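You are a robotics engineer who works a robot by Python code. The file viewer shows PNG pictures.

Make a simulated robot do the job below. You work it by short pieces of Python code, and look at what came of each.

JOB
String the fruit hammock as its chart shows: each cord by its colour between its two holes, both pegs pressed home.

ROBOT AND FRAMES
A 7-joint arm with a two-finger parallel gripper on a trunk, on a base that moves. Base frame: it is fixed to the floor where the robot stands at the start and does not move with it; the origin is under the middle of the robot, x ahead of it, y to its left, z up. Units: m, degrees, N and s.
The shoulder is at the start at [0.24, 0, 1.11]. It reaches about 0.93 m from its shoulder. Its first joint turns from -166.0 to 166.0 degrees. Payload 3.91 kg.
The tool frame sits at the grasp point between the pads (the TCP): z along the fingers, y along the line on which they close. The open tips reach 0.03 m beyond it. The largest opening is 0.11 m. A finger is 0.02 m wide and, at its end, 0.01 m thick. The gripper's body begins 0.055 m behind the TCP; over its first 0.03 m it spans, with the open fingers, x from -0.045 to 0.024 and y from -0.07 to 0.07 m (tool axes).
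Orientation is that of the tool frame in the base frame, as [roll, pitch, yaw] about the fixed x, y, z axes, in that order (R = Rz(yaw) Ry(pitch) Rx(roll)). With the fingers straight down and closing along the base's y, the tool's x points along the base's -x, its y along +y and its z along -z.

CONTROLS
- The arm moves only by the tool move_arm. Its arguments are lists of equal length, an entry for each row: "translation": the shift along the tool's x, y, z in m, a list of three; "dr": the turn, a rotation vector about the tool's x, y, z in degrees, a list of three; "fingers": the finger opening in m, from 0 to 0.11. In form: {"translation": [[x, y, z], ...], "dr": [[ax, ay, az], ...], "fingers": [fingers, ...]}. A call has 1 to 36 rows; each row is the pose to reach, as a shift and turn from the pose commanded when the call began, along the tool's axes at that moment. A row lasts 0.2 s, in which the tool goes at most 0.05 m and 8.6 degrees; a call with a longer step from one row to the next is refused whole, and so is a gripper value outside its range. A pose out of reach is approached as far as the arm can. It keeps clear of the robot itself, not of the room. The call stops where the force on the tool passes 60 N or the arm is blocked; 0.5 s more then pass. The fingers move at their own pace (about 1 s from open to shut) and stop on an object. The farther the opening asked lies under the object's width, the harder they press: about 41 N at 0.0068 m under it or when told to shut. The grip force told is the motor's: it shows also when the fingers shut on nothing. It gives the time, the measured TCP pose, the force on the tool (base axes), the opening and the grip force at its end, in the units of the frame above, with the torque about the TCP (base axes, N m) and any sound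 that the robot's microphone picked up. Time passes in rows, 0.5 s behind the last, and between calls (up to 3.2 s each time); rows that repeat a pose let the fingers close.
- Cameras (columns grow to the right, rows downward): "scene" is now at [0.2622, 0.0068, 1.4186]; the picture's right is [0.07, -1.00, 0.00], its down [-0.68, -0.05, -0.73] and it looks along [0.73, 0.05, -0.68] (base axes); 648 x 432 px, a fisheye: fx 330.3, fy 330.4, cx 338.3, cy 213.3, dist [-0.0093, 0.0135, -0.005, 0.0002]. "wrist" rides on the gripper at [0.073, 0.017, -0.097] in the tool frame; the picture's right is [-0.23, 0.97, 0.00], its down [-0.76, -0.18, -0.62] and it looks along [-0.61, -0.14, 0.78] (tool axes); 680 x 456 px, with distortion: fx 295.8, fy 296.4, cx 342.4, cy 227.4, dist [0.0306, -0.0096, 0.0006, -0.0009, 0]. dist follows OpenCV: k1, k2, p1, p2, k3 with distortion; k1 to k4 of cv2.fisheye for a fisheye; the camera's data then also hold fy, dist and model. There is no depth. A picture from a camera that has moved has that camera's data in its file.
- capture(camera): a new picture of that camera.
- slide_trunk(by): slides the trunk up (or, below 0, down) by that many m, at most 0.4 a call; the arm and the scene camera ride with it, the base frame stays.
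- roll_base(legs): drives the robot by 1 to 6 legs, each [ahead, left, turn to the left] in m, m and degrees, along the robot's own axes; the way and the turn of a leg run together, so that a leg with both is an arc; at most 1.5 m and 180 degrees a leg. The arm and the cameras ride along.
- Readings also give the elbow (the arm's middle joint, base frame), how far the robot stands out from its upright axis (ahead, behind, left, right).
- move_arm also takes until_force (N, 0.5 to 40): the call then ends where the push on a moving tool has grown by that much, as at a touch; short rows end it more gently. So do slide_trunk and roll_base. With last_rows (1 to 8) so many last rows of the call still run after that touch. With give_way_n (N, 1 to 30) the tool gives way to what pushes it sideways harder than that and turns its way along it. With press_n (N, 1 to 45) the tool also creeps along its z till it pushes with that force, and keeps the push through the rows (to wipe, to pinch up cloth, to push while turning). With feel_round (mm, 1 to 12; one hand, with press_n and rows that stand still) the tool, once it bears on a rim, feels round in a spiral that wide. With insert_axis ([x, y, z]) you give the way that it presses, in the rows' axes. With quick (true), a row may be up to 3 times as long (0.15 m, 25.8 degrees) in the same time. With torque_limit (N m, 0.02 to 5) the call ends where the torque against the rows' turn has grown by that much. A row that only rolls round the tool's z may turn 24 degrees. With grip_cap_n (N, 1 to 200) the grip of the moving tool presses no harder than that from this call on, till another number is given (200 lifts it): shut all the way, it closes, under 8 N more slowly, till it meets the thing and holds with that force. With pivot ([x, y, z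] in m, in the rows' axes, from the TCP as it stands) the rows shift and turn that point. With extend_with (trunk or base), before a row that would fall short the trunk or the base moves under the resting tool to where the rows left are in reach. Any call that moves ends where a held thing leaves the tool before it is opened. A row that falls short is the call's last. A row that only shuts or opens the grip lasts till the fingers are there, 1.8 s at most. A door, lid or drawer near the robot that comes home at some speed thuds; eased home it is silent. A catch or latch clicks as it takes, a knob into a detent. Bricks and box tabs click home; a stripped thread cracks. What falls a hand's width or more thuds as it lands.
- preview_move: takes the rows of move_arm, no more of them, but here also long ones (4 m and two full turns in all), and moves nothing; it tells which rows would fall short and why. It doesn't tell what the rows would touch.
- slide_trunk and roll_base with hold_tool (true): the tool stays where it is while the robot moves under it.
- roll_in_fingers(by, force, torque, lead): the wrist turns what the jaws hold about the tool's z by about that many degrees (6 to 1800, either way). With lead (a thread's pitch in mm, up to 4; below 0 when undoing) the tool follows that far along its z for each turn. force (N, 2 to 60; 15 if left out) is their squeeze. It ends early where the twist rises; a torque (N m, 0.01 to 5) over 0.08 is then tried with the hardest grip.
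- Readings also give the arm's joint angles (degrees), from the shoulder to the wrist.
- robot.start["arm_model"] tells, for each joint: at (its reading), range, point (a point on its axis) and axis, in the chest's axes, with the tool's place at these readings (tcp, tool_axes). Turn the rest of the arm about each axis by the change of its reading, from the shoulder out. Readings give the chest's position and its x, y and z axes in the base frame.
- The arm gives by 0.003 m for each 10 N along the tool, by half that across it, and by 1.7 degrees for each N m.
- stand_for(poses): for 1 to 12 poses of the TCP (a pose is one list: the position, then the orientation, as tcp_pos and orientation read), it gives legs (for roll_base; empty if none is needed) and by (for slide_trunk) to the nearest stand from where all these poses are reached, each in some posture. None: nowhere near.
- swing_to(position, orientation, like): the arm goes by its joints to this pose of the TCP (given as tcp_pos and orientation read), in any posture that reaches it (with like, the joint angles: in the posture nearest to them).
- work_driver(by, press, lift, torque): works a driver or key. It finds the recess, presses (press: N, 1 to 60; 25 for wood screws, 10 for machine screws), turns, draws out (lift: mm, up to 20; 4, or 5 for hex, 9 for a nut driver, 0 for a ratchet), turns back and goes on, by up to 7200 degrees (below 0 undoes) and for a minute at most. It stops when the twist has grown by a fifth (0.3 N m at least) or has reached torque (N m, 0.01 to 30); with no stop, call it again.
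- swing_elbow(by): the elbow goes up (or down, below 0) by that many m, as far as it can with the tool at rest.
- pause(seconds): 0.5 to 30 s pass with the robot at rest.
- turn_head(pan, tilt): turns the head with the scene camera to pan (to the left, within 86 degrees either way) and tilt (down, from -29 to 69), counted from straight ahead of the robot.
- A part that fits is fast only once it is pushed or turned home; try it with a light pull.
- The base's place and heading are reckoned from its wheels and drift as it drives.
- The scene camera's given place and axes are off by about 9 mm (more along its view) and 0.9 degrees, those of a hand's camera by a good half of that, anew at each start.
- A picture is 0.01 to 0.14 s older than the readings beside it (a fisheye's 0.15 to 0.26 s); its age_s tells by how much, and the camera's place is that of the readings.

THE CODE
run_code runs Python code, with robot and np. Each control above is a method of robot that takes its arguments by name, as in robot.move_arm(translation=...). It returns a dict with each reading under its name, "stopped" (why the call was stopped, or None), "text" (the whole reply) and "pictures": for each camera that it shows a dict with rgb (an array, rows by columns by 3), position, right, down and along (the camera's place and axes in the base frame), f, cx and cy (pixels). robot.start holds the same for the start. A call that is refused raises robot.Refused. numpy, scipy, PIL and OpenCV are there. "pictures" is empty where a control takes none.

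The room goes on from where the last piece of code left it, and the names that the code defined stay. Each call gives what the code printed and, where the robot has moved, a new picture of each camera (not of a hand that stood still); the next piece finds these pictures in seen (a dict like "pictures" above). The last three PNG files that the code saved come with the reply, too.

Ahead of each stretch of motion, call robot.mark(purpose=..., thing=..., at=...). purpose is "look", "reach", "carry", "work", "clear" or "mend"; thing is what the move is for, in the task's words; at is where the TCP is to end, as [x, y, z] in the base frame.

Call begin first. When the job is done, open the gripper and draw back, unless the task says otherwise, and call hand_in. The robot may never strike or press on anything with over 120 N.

Request:
begin()

```text
The code runs in /workdir/runs/start0.
time_s: 0.0
tcp_pos: [0.541, 0.1262, 1.1424]
orientation: [-180.0, 0.0, 179.9]
contact_force: [0.7, 0.2, 0.2]
wrist_torque: [0.0, -0.01, 0.0]
opening: 0.11
grasp_force: 0.1
joint angles: [39.3, 99.9, -54.2, 123.3, -60.0, 112.8, -86.6]
elbow: [0.5299, -0.2019, 1.1908]
trunk travel left (down, up): [-0.625, 0.057]
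robot x, y, heading: [-0.0024, -0.0004, 0.1]
stands out: [0.615, 0.34, 0.34, 0.34]
chest position: [0.1406, -0.0001, 1.1097]
chest axes: [[1.0, 0.0, 0.0], [0.0, 1.0, 0.0], [0.0, 0.0, 1.0]]
head pan, tilt: [4.2, 42.8]
at 0 s; pictures: scene, wrist
```

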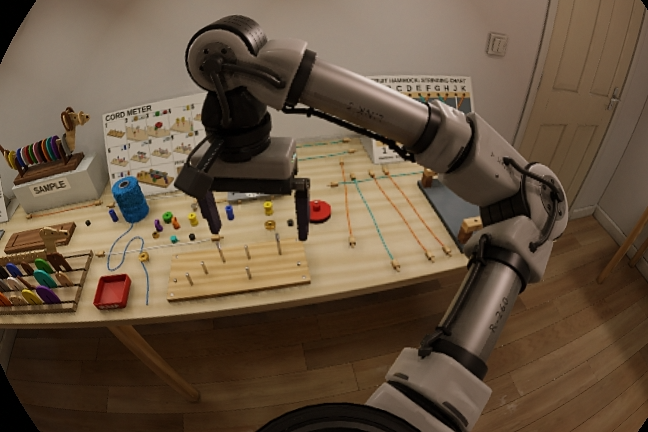

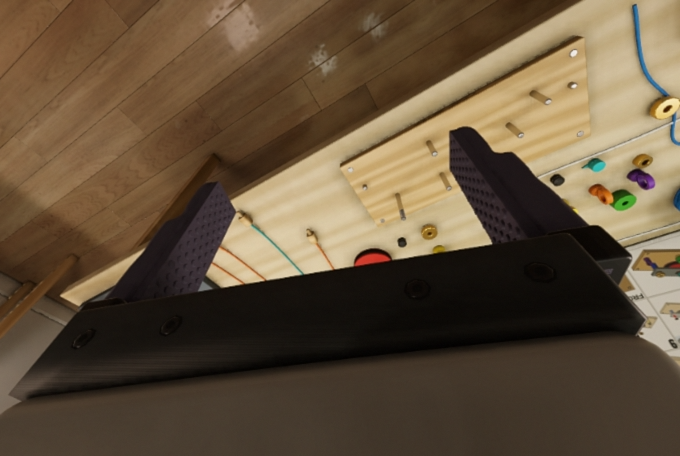

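```python
from PIL import Image
import cv2, os
print(robot.start.keys())
for k,v in robot.start.items():
    if k!='pictures': print(k, v)
p=robot.start['pictures']
for c in p:
    print(c,{k:v for k,v in p[c].items() if k!='rgb'})
im=Image.fromarray(p['scene']['rgb'])
im.resize((1944,1296),Image.LANCZOS).save('s0.png')
im.crop((300,60,520,290)).resize((1320,1380),Image.LANCZOS).save('s0c.png')
```

```text
dict_keys(['stopped', 'text', 'time_s', 'tcp_pos', 'orientation', 'contact_force', 'wrist_torque', 'opening', 'grasp_force', 'joint angles', 'elbow', 'trunk travel left (down, up)', 'robot x, y, heading', 'stands out', 'chest position', 'chest axes', 'head pan, tilt', 'pictures', 'arm_model'])
stopped None
text time_s: 0.0
tcp_pos: [0.541, 0.1262, 1.1424]
orientation: [-180.0, 0.0, 179.9]
contact_force: [0.7, 0.2, 0.2]
wrist_torque: [0.0, -0.01, 0.0]
opening: 0.11
grasp_force: 0.1
joint angles: [39.3, 99.9, -54.2, 123.3, -60.0, 112.8, -86.6]
elbow: [0.5299, -0.2019, 1.1908]
trunk travel left (down, up): [-0.625, 0.057]
robot x, y, heading: [-0.0024, -0.0004, 0.1]
stands out: [0.615, 0.34, 0.34, 0.34]
chest position: [0.1406, -0.0001, 1.1097]
chest axes: [[1.0, 0.0, 0.0], [0.0, 1.0, 0.0], [0.0, 0.0, 1.0]]
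head pan, tilt: [4.2, 42.8]
time_s 0.0
tcp_pos [0.541, 0.1262, 1.1424]
orientation [-180.0, 0.0, 179.9]
contact_force [0.7, 0.2, 0.2]
wrist_torque [0.0, -0.01, 0.0]
opening 0.11
grasp_force 0.1
joint angles [39.3, 99.9, -54.2, 123.3, -60.0, 112.8, -86.6]
elbow [0.5299, -0.2019, 1.1908]
trunk travel left (down, up) [-0.625, 0.057]
robot x, y, heading [-0.0024, -0.0004, 0.1]
stands out [0.615, 0.34, 0.34, 0.34]
chest position [0.1406, -0.0001, 1.1097]
chest axes [[1.0, 0.0, 0.0], [0.0, 1.0, 0.0], [0.0, 0.0, 1.0]]
head pan, tilt [4.2, 42.8]
arm_model {'at': [39.31, 99.93, -54.21, 123.31, -60.02, 112.75, -86.6], 'range': [[-164.0, 164.0], [-66.0, 124.0], [-147.0, 147.0], [2.0, 147.0], [-164.0, 164.0], [-115.0, 115.0], [-172.0, 172.0]], 'point': [[0.1, 0.0, 0.1], [0.1, 0.0, 0.0], [0.1823, -0.0674, 0.0186], [0.3897, -0.2003, 0.0824], [0.4144, -0.0992, 0.1432], [0.4011, 0.1261, 0.2379], [0.4011, 0.1261, 0.1679]], 'axis': [[0.0, 0.0, -1.0], [-0.6336, -0.7737, 0.0], [0.7621, -0.6241, 0.1724], [-0.4787, -0.3638, 0.799], [-0.0542, 0.9206, 0.3867], [-0.9983, -0.0589, 0.0004], [-0.0004, 0.0, -1.0]], 'slides': [False, False, False, False, False, False, False], 'tcp': [0.4011, 0.1261, 0.0329], 'tool_axes': [[-1.0, 0.0004, 0.0004], [0.0004, 1.0, 0.0], [-0.0004, 0.0, -1.0]]}
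scene {'position': array([0.2622, 0.0068, 1.4186]), 'right': array([ 0.074 , -0.9973,  0.    ]), 'down': array([-0.6772, -0.0502, -0.7341]), 'along': array([ 0.7321,  0.0543, -0.6791]), 'f': 330.3, 'cx': 338.3, 'cy': 213.3, 'fy': 330.4, 'dist': array([-0.0093,  0.0135, -0.005 ,  0.0002]), 'model': 'fisheye', 'age_s': 0.216}
wrist {'position': array([0.4686, 0.1426, 1.2395]), 'right': array([ 2.268e-01,  9.739e-01, -2.000e-04]), 'down': array([ 0.7606, -0.177 ,  0.6247]), 'along': array([ 0.6083, -0.1419, -0.7809]), 'f': 295.8, 'cx': 342.4, 'cy': 227.4, 'fy': 296.4, 'dist': array([ 0.0306, -0.0096,  0.0006, -0.0009,  0.    ]), 'model': 'radial', 'age_s': 0.096}
at 0 s; pictures: s0.png, s0c.png
```

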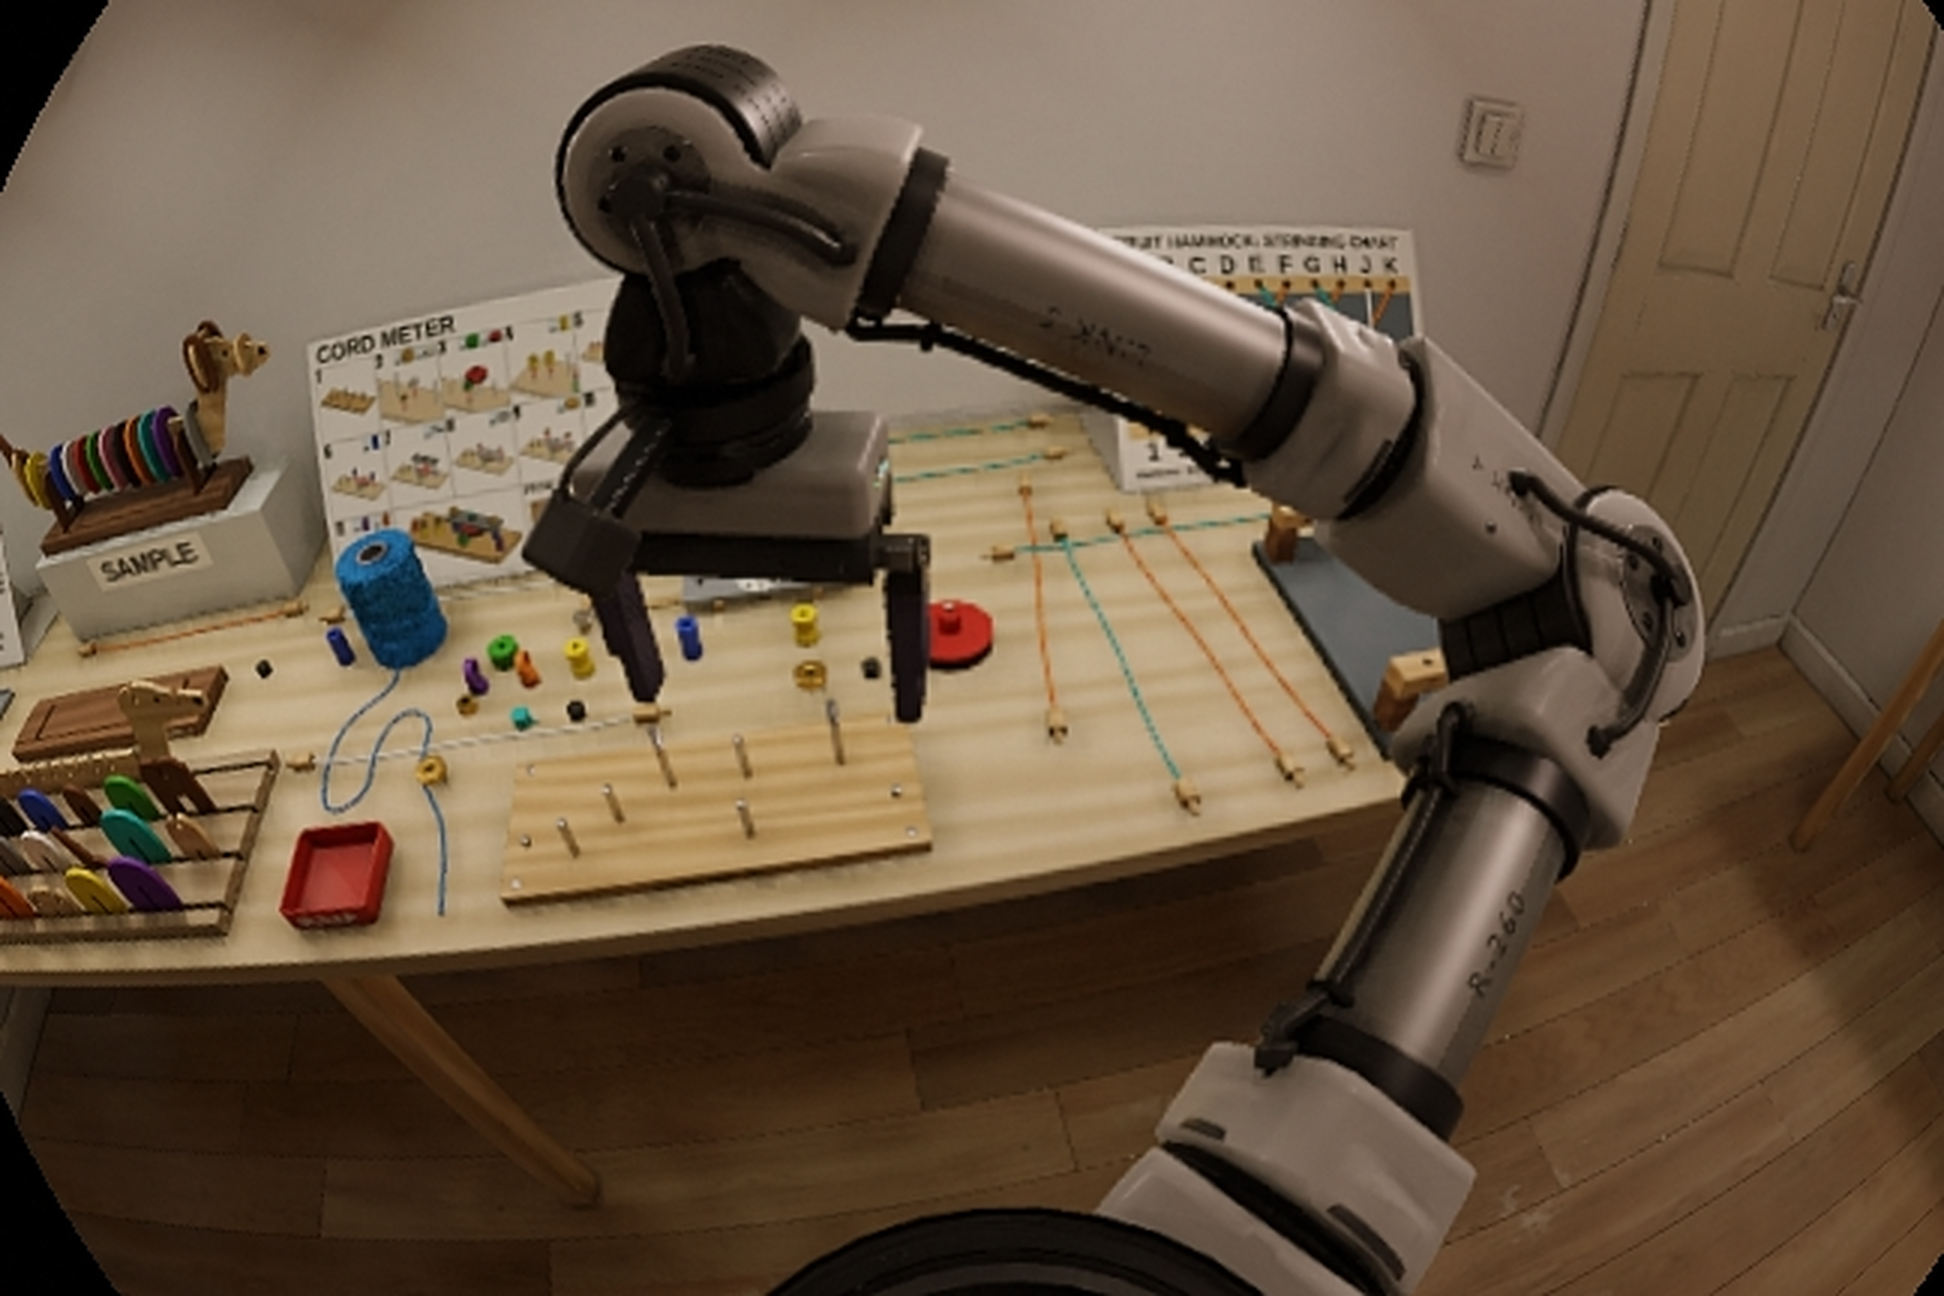

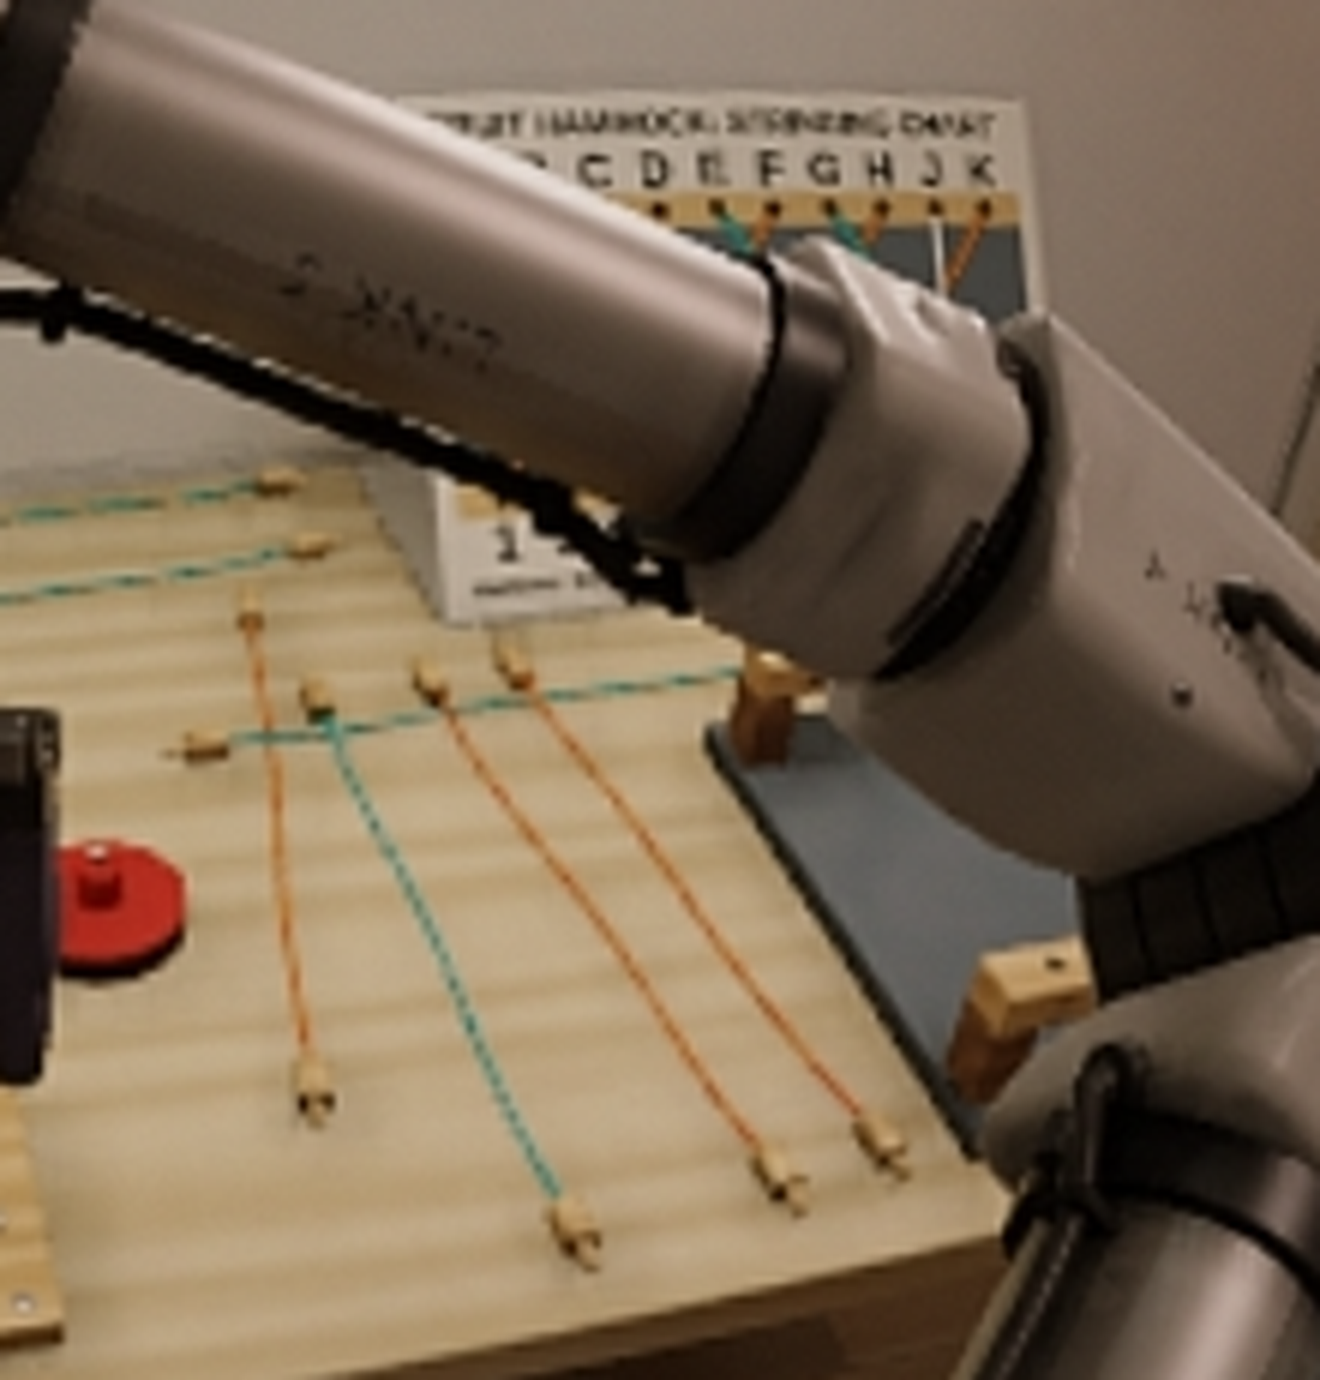

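```python
from scipy.spatial.transform import Rotation as Rot
from PIL import ImageDraw
def camR(c): return np.stack([c['right'],c['down'],c['along']],1)
def Kmat(c): return np.array([[c['f'],0,c['cx']],[0,c['fy'],c['cy']],[0,0,1.]])
def ray(c,uv):
    uv=np.array(uv,float).reshape(-1,1,2)
    if c['model']=='fisheye':
        xd=(uv[:,0,0]-c['cx'])/c['f']; yd=(uv[:,0,1]-c['cy'])/c['fy']
        td=np.hypot(xd,yd); th=td.copy(); k=c['dist']
        for i in range(20):
            th=td/(1+k[0]*th**2+k[1]*th**4+k[2]*th**6+k[3]*th**8)
        s=np.sin(th)/np.maximum(td,1e-9)
        d=np.stack([xd*s,yd*s,np.cos(th)],1)
    else:
        n=cv2.undistortPointsIter(uv,Kmat(c),np.array(c['dist'],float),None,None,(3,50,1e-9))[:,0]
        d=np.c_[n,np.ones(len(n))]; d/=np.linalg.norm(d,axis=1)[:,None]
    return (d@camR(c).T)
def proj(c,P):
    P=np.array(P,float).reshape(-1,3)
    q=(P-c['position'])@camR(c)
    if c['model']=='fisheye':
        r=np.hypot(q[:,0],q[:,1]); th=np.arctan2(r,q[:,2]); k=c['dist']
        td=th*(1+k[0]*th**2+k[1]*th**4+k[2]*th**6+k[3]*th**8)
        s=td/np.maximum(r,1e-12)
        return np.stack([c['cx']+c['f']*q[:,0]*s,c['cy']+c['fy']*q[:,1]*s],1)
    x=q[:,0]/q[:,2];y=q[:,1]/q[:,2];r2=x*x+y*y;k=c['dist']
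    g=1+k[0]*r2+k[1]*r2**2+k[4]*r2**3
    xd=x*g+2*k[2]*x*y+k[3]*(r2+2*x*x); yd=y*g+k[2]*(r2+2*y*y)+2*k[3]*x*y
    return np.stack([c['cx']+c['f']*xd,c['cy']+c['fy']*yd],1)
def onz(c,uv,z):
    d=ray(c,uv); t=(z-c['position'][2])/d[:,2]
    return c['position']+d*t[:,None]
def tri(obs):
    A=np.zeros((3,3));b=np.zeros(3)
    for c,uv in obs:
        d=ray(c,uv)[0];M=np.eye(3)-np.outer(d,d);A+=M;b+=M@c['position']
    P=np.linalg.solve(A,b)
    return P,[np.round(proj(c,P)[0]-uv,1) for c,uv in obs]
def crop(c,box,s,name,grid=0,pts=None):
    im=Image.fromarray(c['rgb'] if isinstance(c,dict) else c).crop(box).resize((int((box[2]-box[0])*s),int((box[3]-box[1])*s)),Image.BICUBIC)
    d=ImageDraw.Draw(im)
    if grid:
        for x in range((box[0]//grid+1)*grid,box[2],grid):
            X=(x+.5-box[0])*s; d.line([X,0,X,10],fill=(255,255,0)); d.text((X+2,10),str(x),fill=(255,255,0))
            for y in range((box[1]//grid+1)*grid,box[3],grid):
                Y=(y+.5-box[1])*s; d.ellipse([X-1,Y-1,X+1,Y+1],fill=(0,0,255))
        for y in range((box[1]//grid+1)*grid,box[3],grid):
            Y=(y+.5-box[1])*s; d.line([0,Y,10,Y],fill=(255,255,0)); d.text((12,Y),str(y),fill=(255,255,0))
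    if pts is not None:
        for u,v in pts:
            X=(u+.5-box[0])*s;Y=(v+.5-box[1])*s
            d.line([X-5,Y,X+5,Y],fill=(255,0,255));d.line([X,Y-5,X,Y+5],fill=(255,0,255))
    if name: im.save(name)
    return im
np.set_printoptions(precision=4,suppress=True,linewidth=160)
S0=p['scene'];W0=p['wrist']
for a,b in [((303.5,277.3),(350,169.5)),((171.7,294.3),(574,53)),((176.7,256.3),(580,133)),((395,264),(244,218)),((352,241),(311,236)),((143.3,256.3),(664,107))]:
    print(tri([(S0,a),(W0,b)]))
```

```text
(array([0.6635, 0.1087, 0.8601]), [array([ 0.4, -0.3]), array([ 0.4, -0.6])])
(array([0.5838, 0.3875, 0.8552]), [array([2.2, 0.6]), array([ 5.9, -1.6])])
(array([0.6739, 0.4042, 0.8751]), [array([2.1, 0.7]), array([ 5.5, -0.7])])
(array([ 0.7225, -0.0853,  0.8438]), [array([-0.2,  0.9]), array([-0. ,  1.2])])
(array([0.7818, 0.0136, 0.8483]), [array([-0.1,  0.8]), array([0., 1.])])
(array([0.6826, 0.5246, 0.8424]), [array([2.1, 1.6]), array([7.2, 0.8])])
at 0 s; pictures: none, as the robot has not moved
```

```python
def topview(c,z,xr,yr,res,name=None,grid=0.1):
    xs=np.arange(xr[1],xr[0],-res);ys=np.arange(yr[1],yr[0],-res)
    X,Y=np.meshgrid(xs,ys,indexing='ij')
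    P=np.stack([X.ravel(),Y.ravel(),np.full(X.size,z)],1)
    uv=proj(c,P).astype(np.float32)
    behind=((P-c['position'])@c['along'])<0.01
    uv[behind]=-100
    uv=uv.reshape(X.shape+(2,))
    im=Image.fromarray(cv2.remap(c['rgb'],uv[...,0],uv[...,1],cv2.INTER_CUBIC))
    d=ImageDraw.Draw(im)
    if grid:
        for x in np.arange(np.ceil(xr[0]/grid)*grid,xr[1],grid):
            d.text((2,(xr[1]-x)/res),'%.2f'%x,fill=(255,255,0))
            for y in np.arange(np.ceil(yr[0]/grid)*grid,yr[1],grid):
                u=(yr[1]-y)/res;v=(xr[1]-x)/res
                d.line([u-3,v,u+3,v],fill=(0,0,255));d.line([u,v-3,u,v+3],fill=(0,0,255))
        for y in np.arange(np.ceil(yr[0]/grid)*grid,yr[1],grid):
            d.text(((yr[1]-y)/res,2),'%.2f'%y,fill=(255,255,0))
    if name: im.save(name)
    return im
topview(S0,0.84,(0.3,1.5),(-0.8,1.1),0.001,'top.png')
print(onz(S0,[(0,324),(110,321),(200,313),(300,299),(400,280),(466,265)],0.84))
```

```text
[[ 0.372   0.9446  0.84  ]
 [ 0.4925  0.5385  0.84  ]
 [ 0.5586  0.3187  0.84  ]
 [ 0.621   0.1125  0.84  ]
 [ 0.684  -0.0958  0.84  ]
 [ 0.7314 -0.2562  0.84  ]]
at 0 s; pictures: top.png
```

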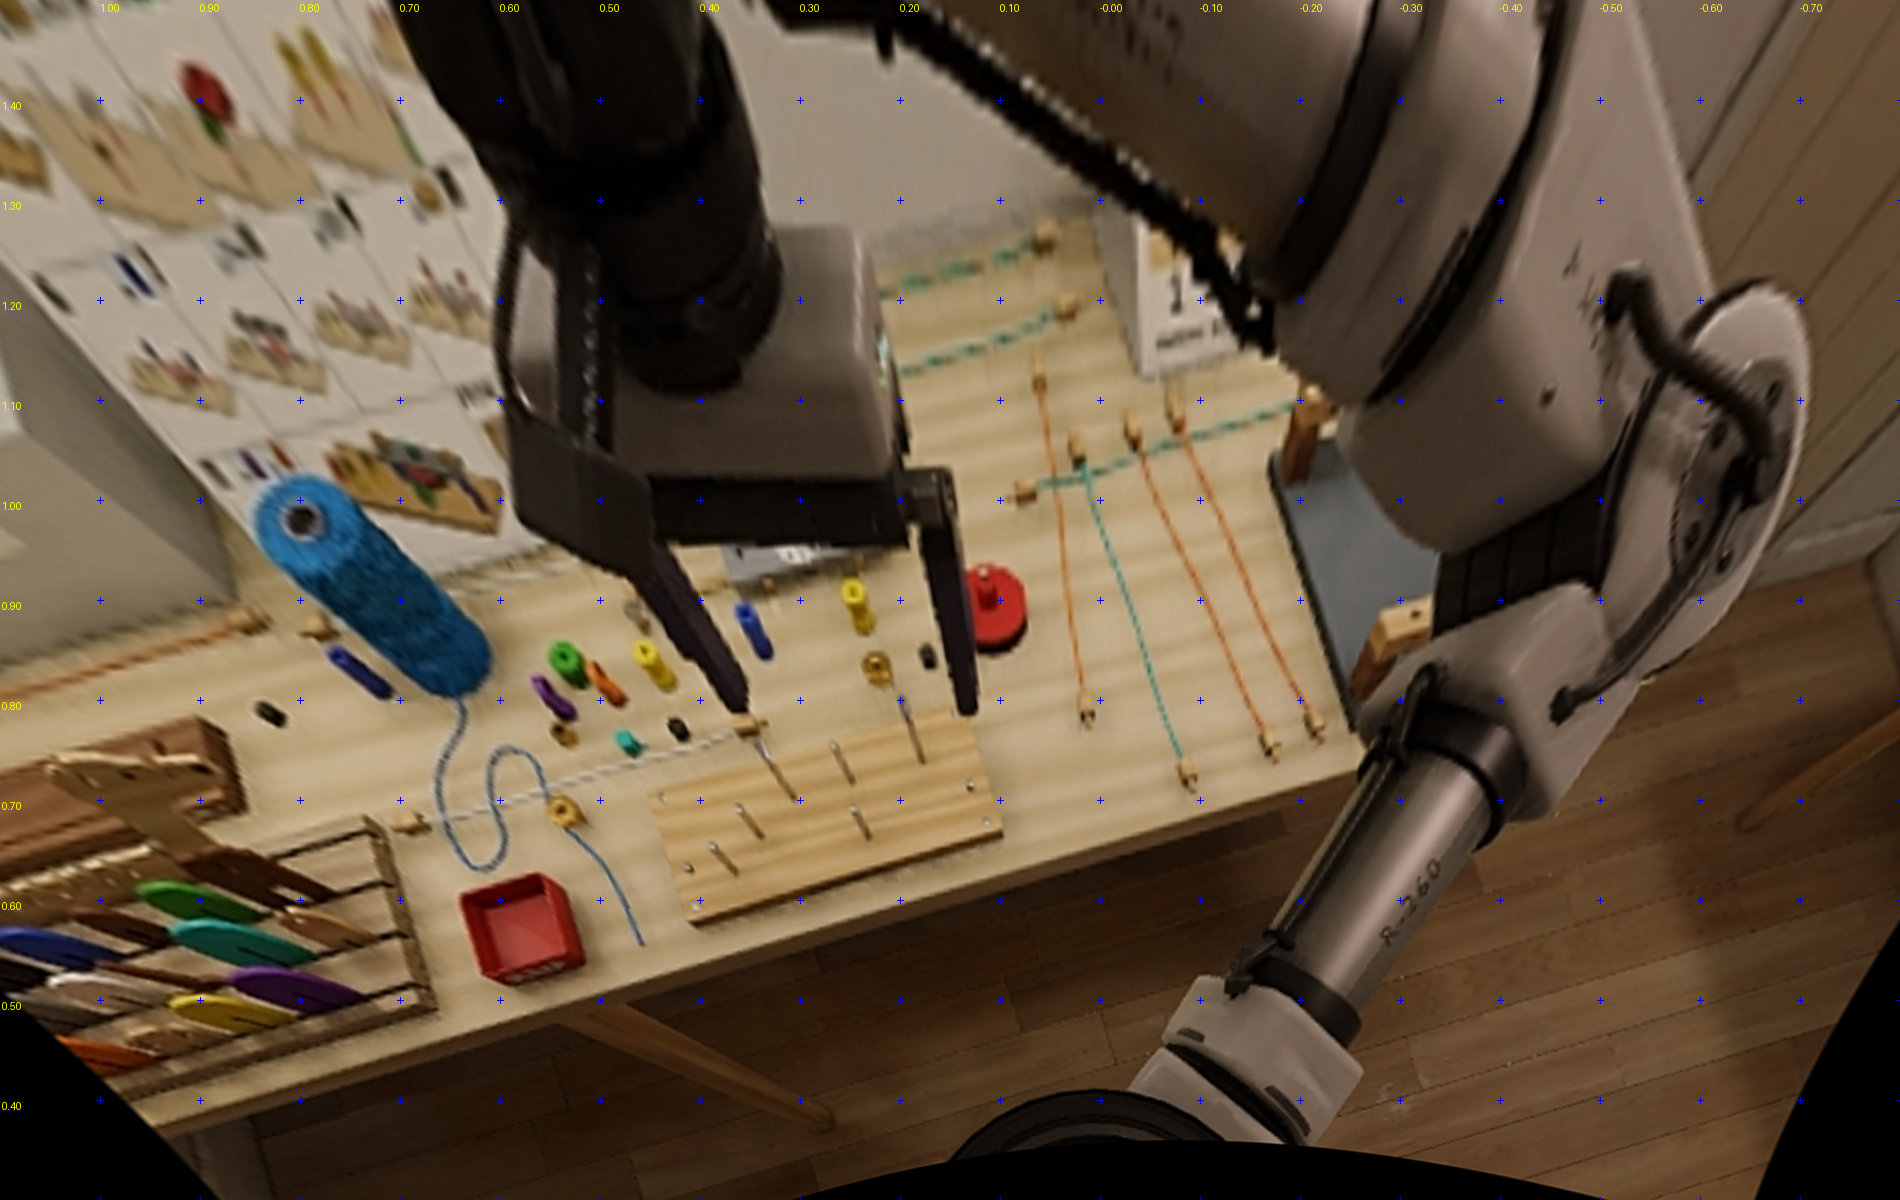

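```python
th=np.radians(16.7);U=np.array([np.cos(th),np.sin(th),0]);V=np.array([-np.sin(th),np.cos(th),0])
def uv(P): P=np.array(P).reshape(-1,3); return np.stack([P@U,P@V,P[:,2]],1)
print('legs scene',uv(onz(S0,[(197,398),(599,282),(633,265),(565,218),(595,212)],0)))
print('legs wrist',uv(onz(W0,[(216,157),(75,258)],0)))
print('corner',uv(onz(W0,[(62,297),(100,272),(240,197),(570,8)],0.84)))
crop(W0,(0,120,340,400),4,'w.png',grid=20)
print(robot.roll_base.__doc__)
```

```text
legs scene [[ 0.7119  0.4693  0.    ]
 [ 0.7605 -1.8864  0.    ]
 [ 0.757  -2.3547  0.    ]
 [ 1.3368 -2.0339  0.    ]
 [ 1.3187 -2.426   0.    ]]
legs wrist [[ 0.7184 -0.782   0.    ]
 [ 0.7832 -1.929   0.    ]]
corner [[ 0.638  -0.7525  0.84  ]
 [ 0.6301 -0.6165  0.84  ]
 [ 0.6323 -0.2677  0.84  ]
 [ 0.6273  0.2047  0.84  ]]
None
at 0 s; pictures: w.png
```

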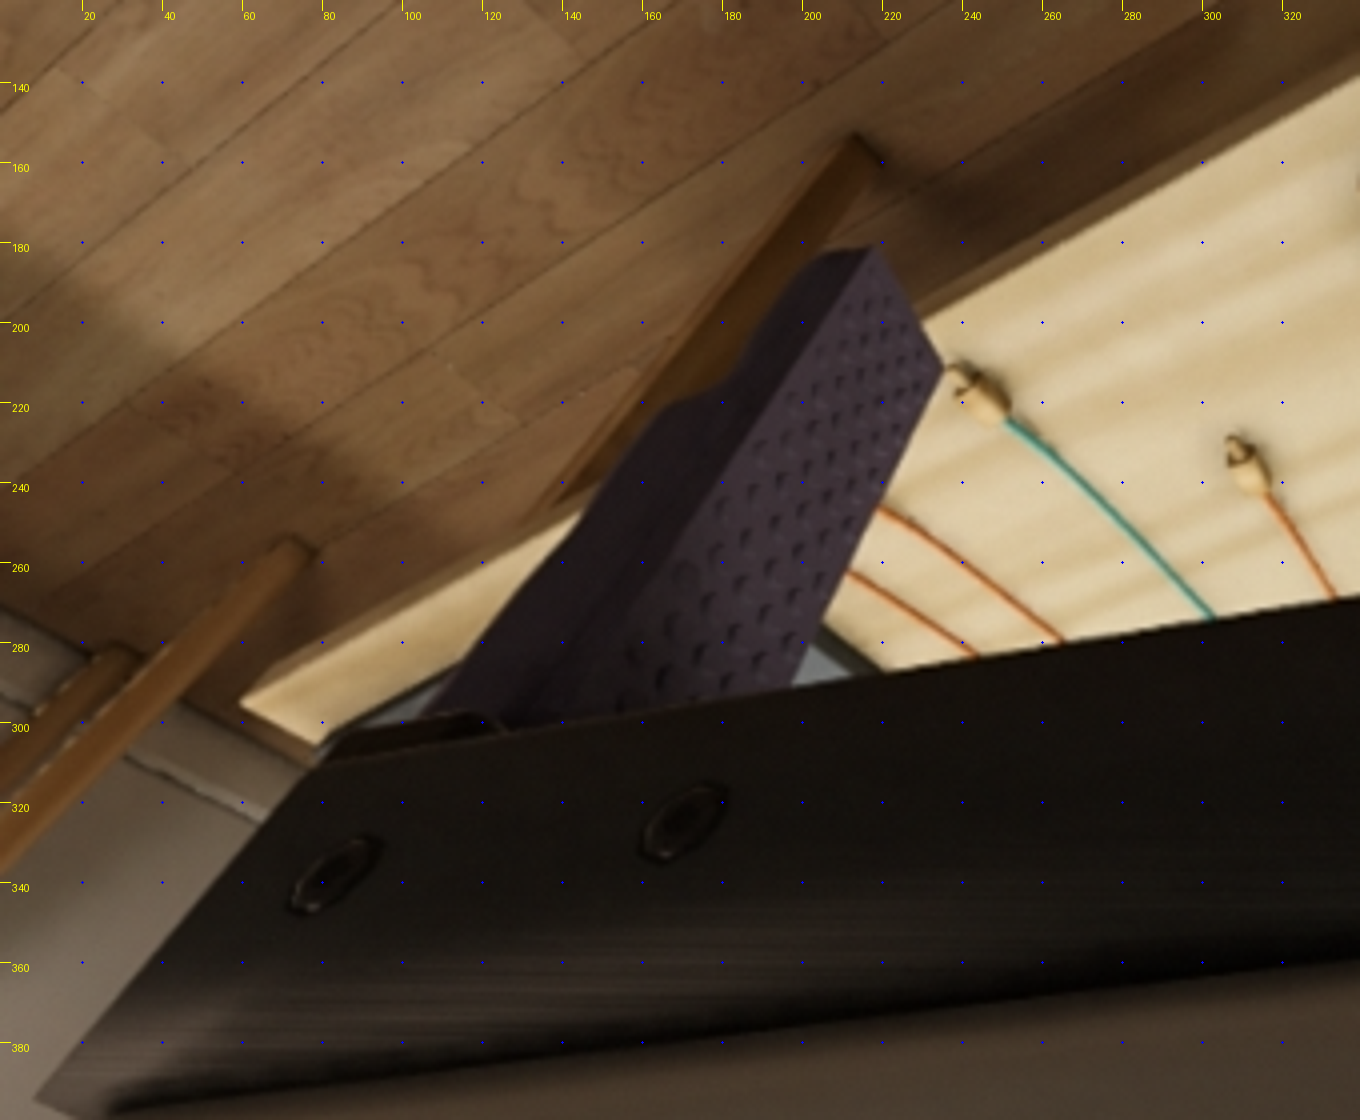

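```python
def show(r):
    print({k:r[k] for k in r if k not in('pictures','text','chest axes','stands out')})
D=0.05*U-0.52*V
d=Rot.from_euler('z',-th/2).apply(D)/0.9965
tc=D+Rot.from_euler('z',th).apply([0.541,0.1262,1.1424])
robot.mark(purpose='reach',thing='fruit hammock',at=tc.round(3).tolist())
r=robot.roll_base(legs=[[float(d[0]),float(d[1]),16.6]]);show(r)
```

```text
{'stopped': None, 'time_s': 4.3, 'tcp_pos': [0.678, -0.1929, 1.1432], 'orientation': [-179.9, 0.1, -162.3], 'contact_force': [-0.6, -0.6, 0.4], 'wrist_torque': [-0.04, 0.01, 0.0], 'opening': 0.11, 'grasp_force': 0.1, 'joint angles': [39.3, 99.9, -54.2, 123.3, -60.0, 112.7, -86.6], 'elbow': [0.7671, -0.5093, 1.1913], 'trunk travel left (down, up)': [-0.625, 0.057], 'robot x, y, heading': [0.1967, -0.474, 17.9], 'chest position': [0.3346, -0.4351, 1.1107], 'head pan, tilt': [4.2, 42.8]}
at 4 s; pictures: scene, wrist
```

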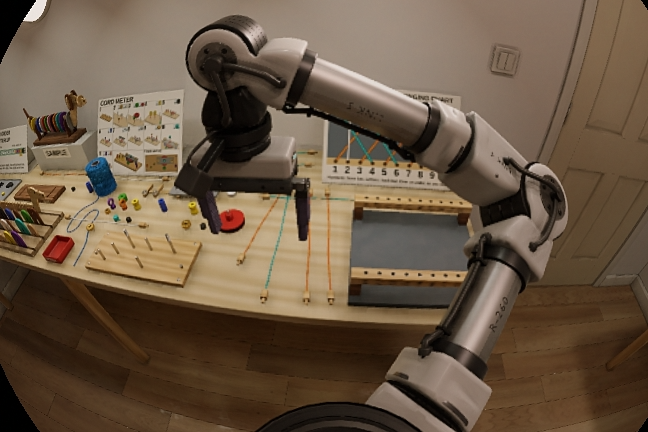

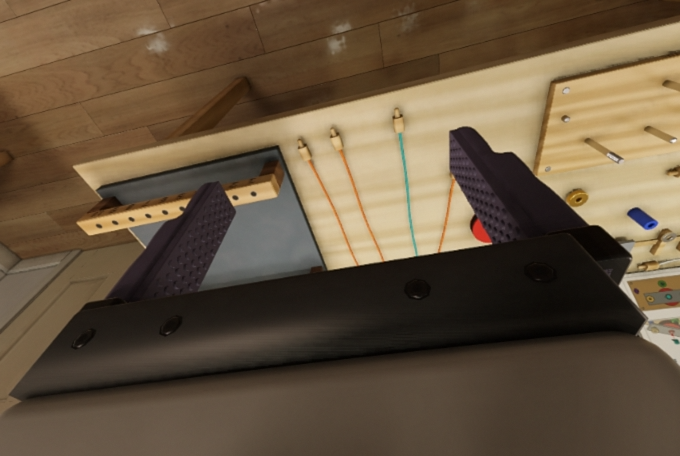

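```python
S1=seen['scene'];W1=seen['wrist']
def avg(cam,n=6):
    cs=[robot.capture(camera=cam)['pictures'][cam] for i in range(n)]
    c=dict(cs[-1]); c['rgb']=np.mean([x['rgb'].astype(float) for x in cs],0).round().astype(np.uint8); return c
S1=avg('scene');W1=avg('wrist')
crop(S1,(220,80,500,320),6,'a.png',grid=20)
crop(W1,(60,90,480,290),4,'b.png',grid=20)
crop(S1,(0,130,240,300),6,'c.png',grid=20)
```

```text
at 4 s; pictures: a.png, b.png, c.png
```

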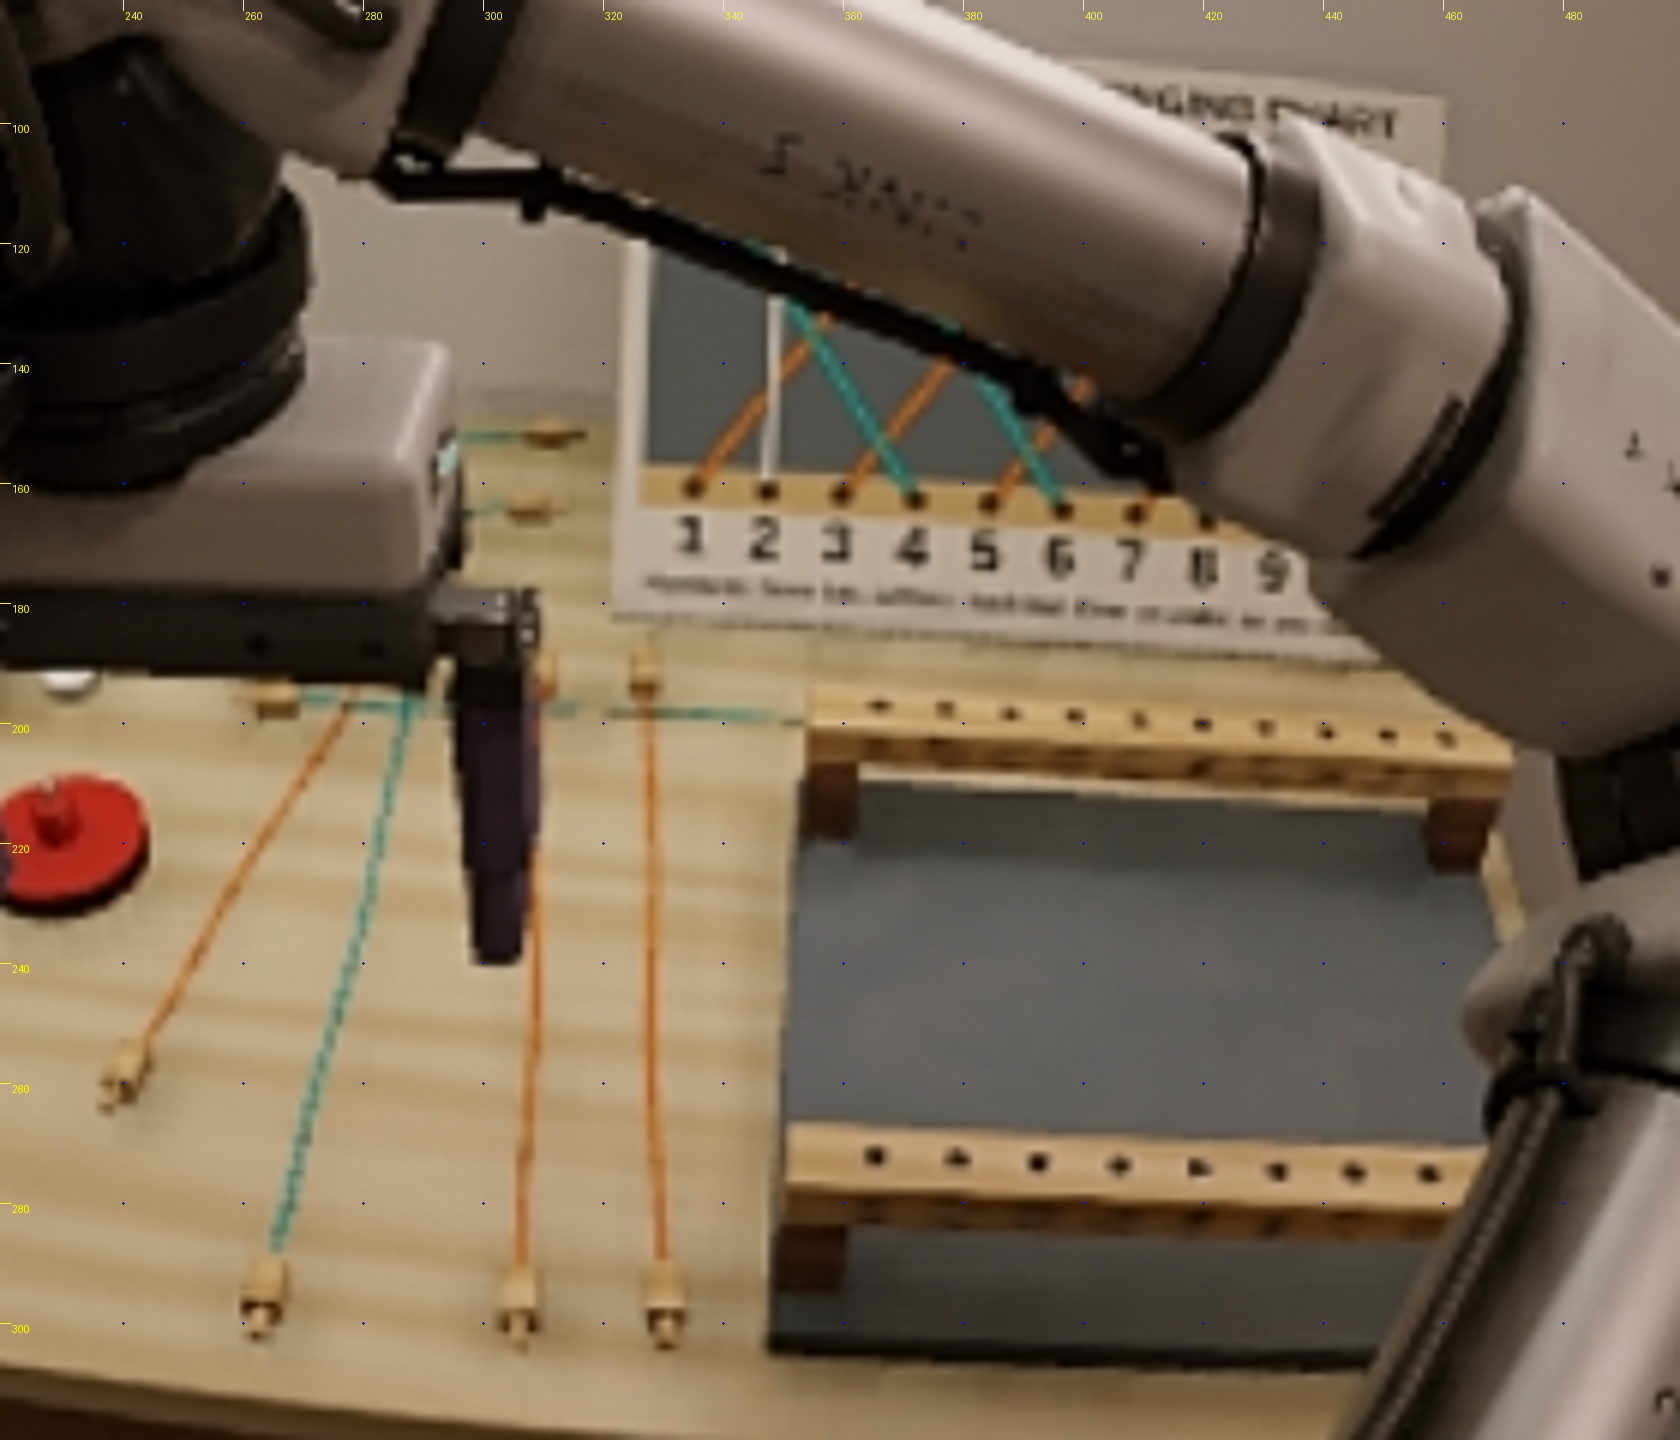

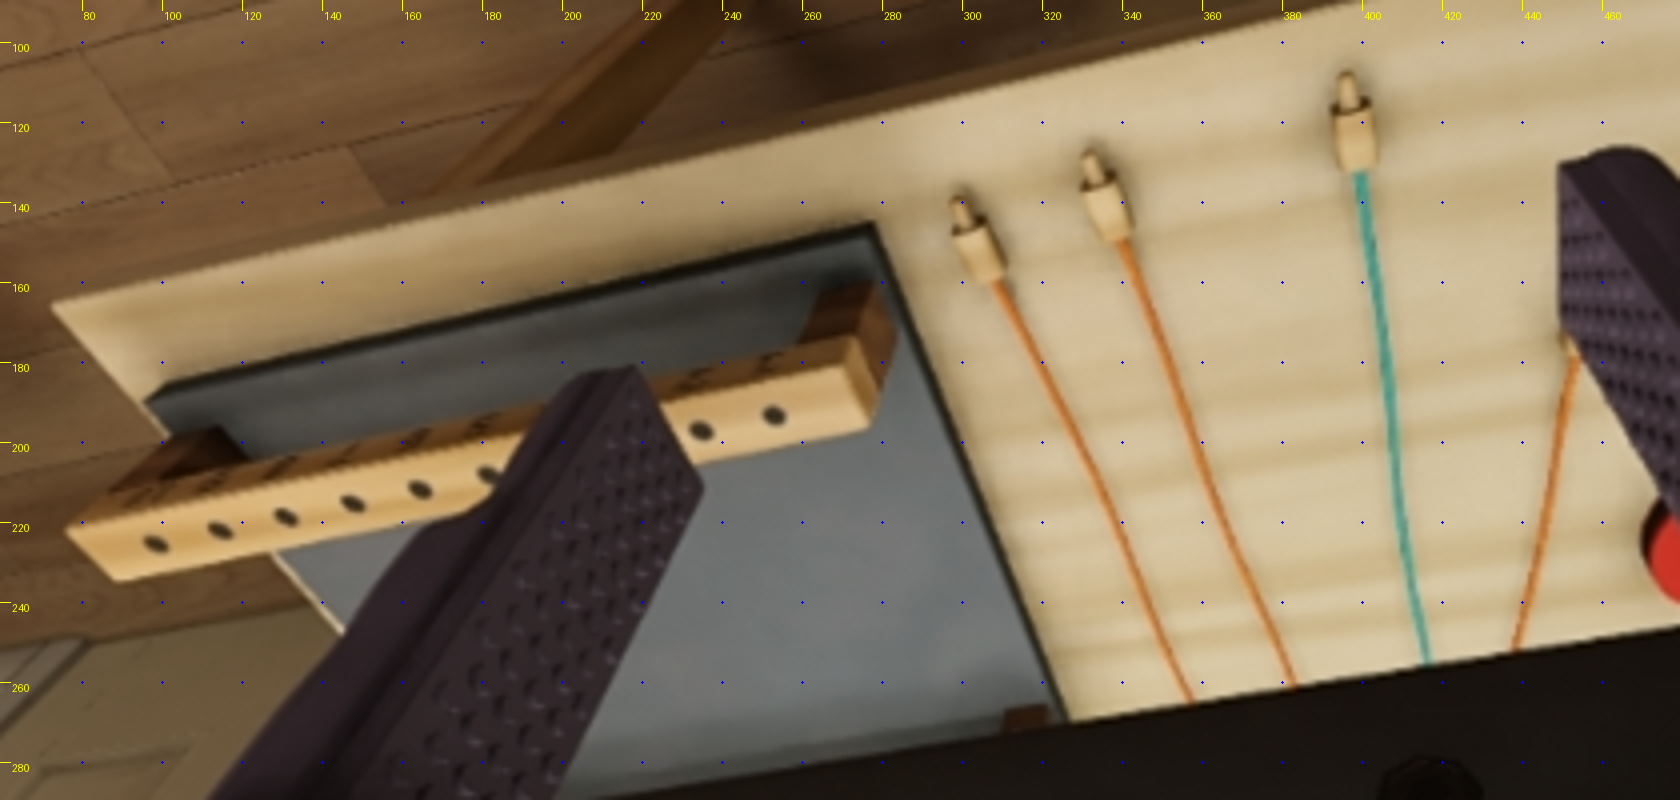

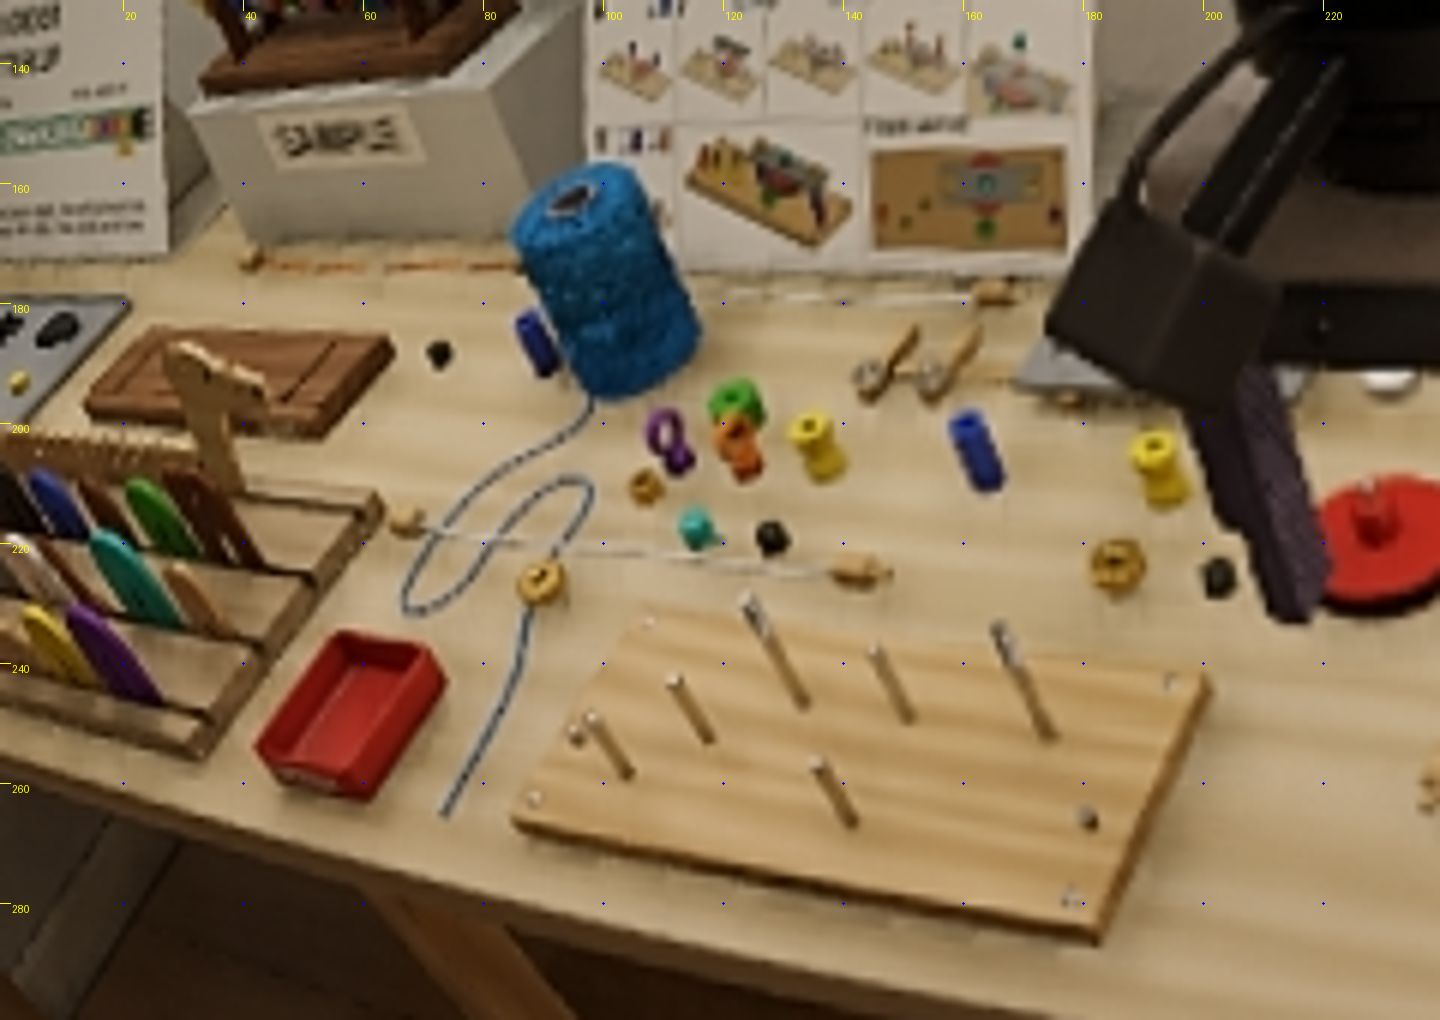

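```python
def blob(c,uv0,r=4,dark=True):
    g=c['rgb'].astype(float).mean(2)
    u,v=uv0
    for it in range(3):
        ui,vi=int(round(u)),int(round(v))
        w=g[vi-r:vi+r+1,ui-r:ui+r+1]
        bg=np.percentile(w,70); m=np.clip((bg-w)-0.25*(bg-w.min()),0,None)
        Y,X=np.mgrid[vi-r:vi+r+1,ui-r:ui+r+1]
        u,v=(m*X).sum()/m.sum(),(m*Y).sum()/m.sum()
    return np.array([u,v])
sn={i+1:blob(S1,q,3) for i,q in enumerate([(365,272),(379,272.5),(392,273),(406,273.5),(419,274),(432,274.5),(445,275),(457.5,275)])}
sf={'ABCDEFGHJK'[i]:blob(S1,q,2) for i,q in enumerate([(366,197),(377,197.5),(388,198.3),(398.5,199),(409,199.5),(420,200),(430,200.7),(440.5,201.3),(450.5,202),(460.5,202.5)])}
wn={k:blob(W1,q,4) for k,q in {1:(253,193),2:(235,197),6:(164,212),7:(147.5,215.3),8:(131,218.7),9:(114.5,222),10:(98,225.5)}.items()}
for k in (1,2,6,7,8):
    P,e=tri([(S1,sn[k]),(W1,wn[k])]);print(k,uv(P),e)
for n,a,b in [('tip1',(330.3,303.5),(299,139.3)),('top1',(329.8,290),(308.6,159.5)),('tip2',(305.8,303.5),(331.7,127.3)),('top2',(306.3,291),(340,149.3)),('tip3',(262.3,302),(396,107.7)),('top3',(265,289),(399.5,132)),('board',(347.7,303),(278,145.5))]:
    P,e=tri([(S1,a),(W1,b)]);print(n,uv(P),e)
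for z in (0.89,0.90):
    print(uv(onz(S1,list(sf.values()),z))[[0,1,9]], uv(onz(S1,list(sn.values()),z))[[0,1,7]])
```

```text
1 [[ 0.6961 -0.5196  0.9161]] [array([-0.5,  1. ]), array([-0.3,  1.6])]
2 [[ 0.6977 -0.5458  0.9146]] [array([-0.5,  1.1]), array([-0.3,  1.8])]
6 [[ 0.7028 -0.6519  0.9093]] [array([-0.4,  1.1]), array([-0.2,  1.7])]
7 [[ 0.7038 -0.6782  0.9087]] [array([-0.4,  1.2]), array([-0.2,  1.8])]
8 [[ 0.7046 -0.7047  0.9081]] [array([-0.4,  1.2]), array([-0.2,  1.8])]
tip1 [[ 0.6628 -0.4553  0.8496]] [array([-0.3,  0.4]), array([-0.2,  0.7])]
top1 [[ 0.6938 -0.4508  0.8513]] [array([-0.4,  0.6]), array([-0.3,  1. ])]
tip2 [[ 0.6543 -0.4073  0.8552]] [array([-0.4,  0.4]), array([-0.3,  0.7])]
top2 [[ 0.6877 -0.4034  0.8507]] [array([-0.2,  0.2]), array([-0.1,  0.3])]
tip3 [[ 0.6444 -0.3221  0.8613]] [array([ 0.2, -0.1]), array([ 0.4, -0.4])]
top3 [[ 0.6751 -0.3209  0.863 ]] [array([ 0.2, -0.1]), array([ 0.3, -0.3])]
board [[ 0.6684 -0.4889  0.8449]] [array([-0.8,  1. ]), array([-0.6,  1.8])]
[[ 0.951  -0.5154  0.89  ]
 [ 0.9516 -0.5428  0.89  ]
 [ 0.9544 -0.7605  0.89  ]] [[ 0.7182 -0.5212  0.89  ]
 [ 0.7191 -0.5489  0.89  ]
 [ 0.7215 -0.7131  0.89  ]]
[[ 0.9391 -0.5152  0.9   ]
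 [ 0.9396 -0.542   0.9   ]
 [ 0.9424 -0.7556  0.9   ]] [[ 0.7106 -0.5209  0.9   ]
 [ 0.7115 -0.548   0.9   ]
 [ 0.7139 -0.7091  0.9   ]]
at 4 s; pictures: none, as the robot has not moved
```

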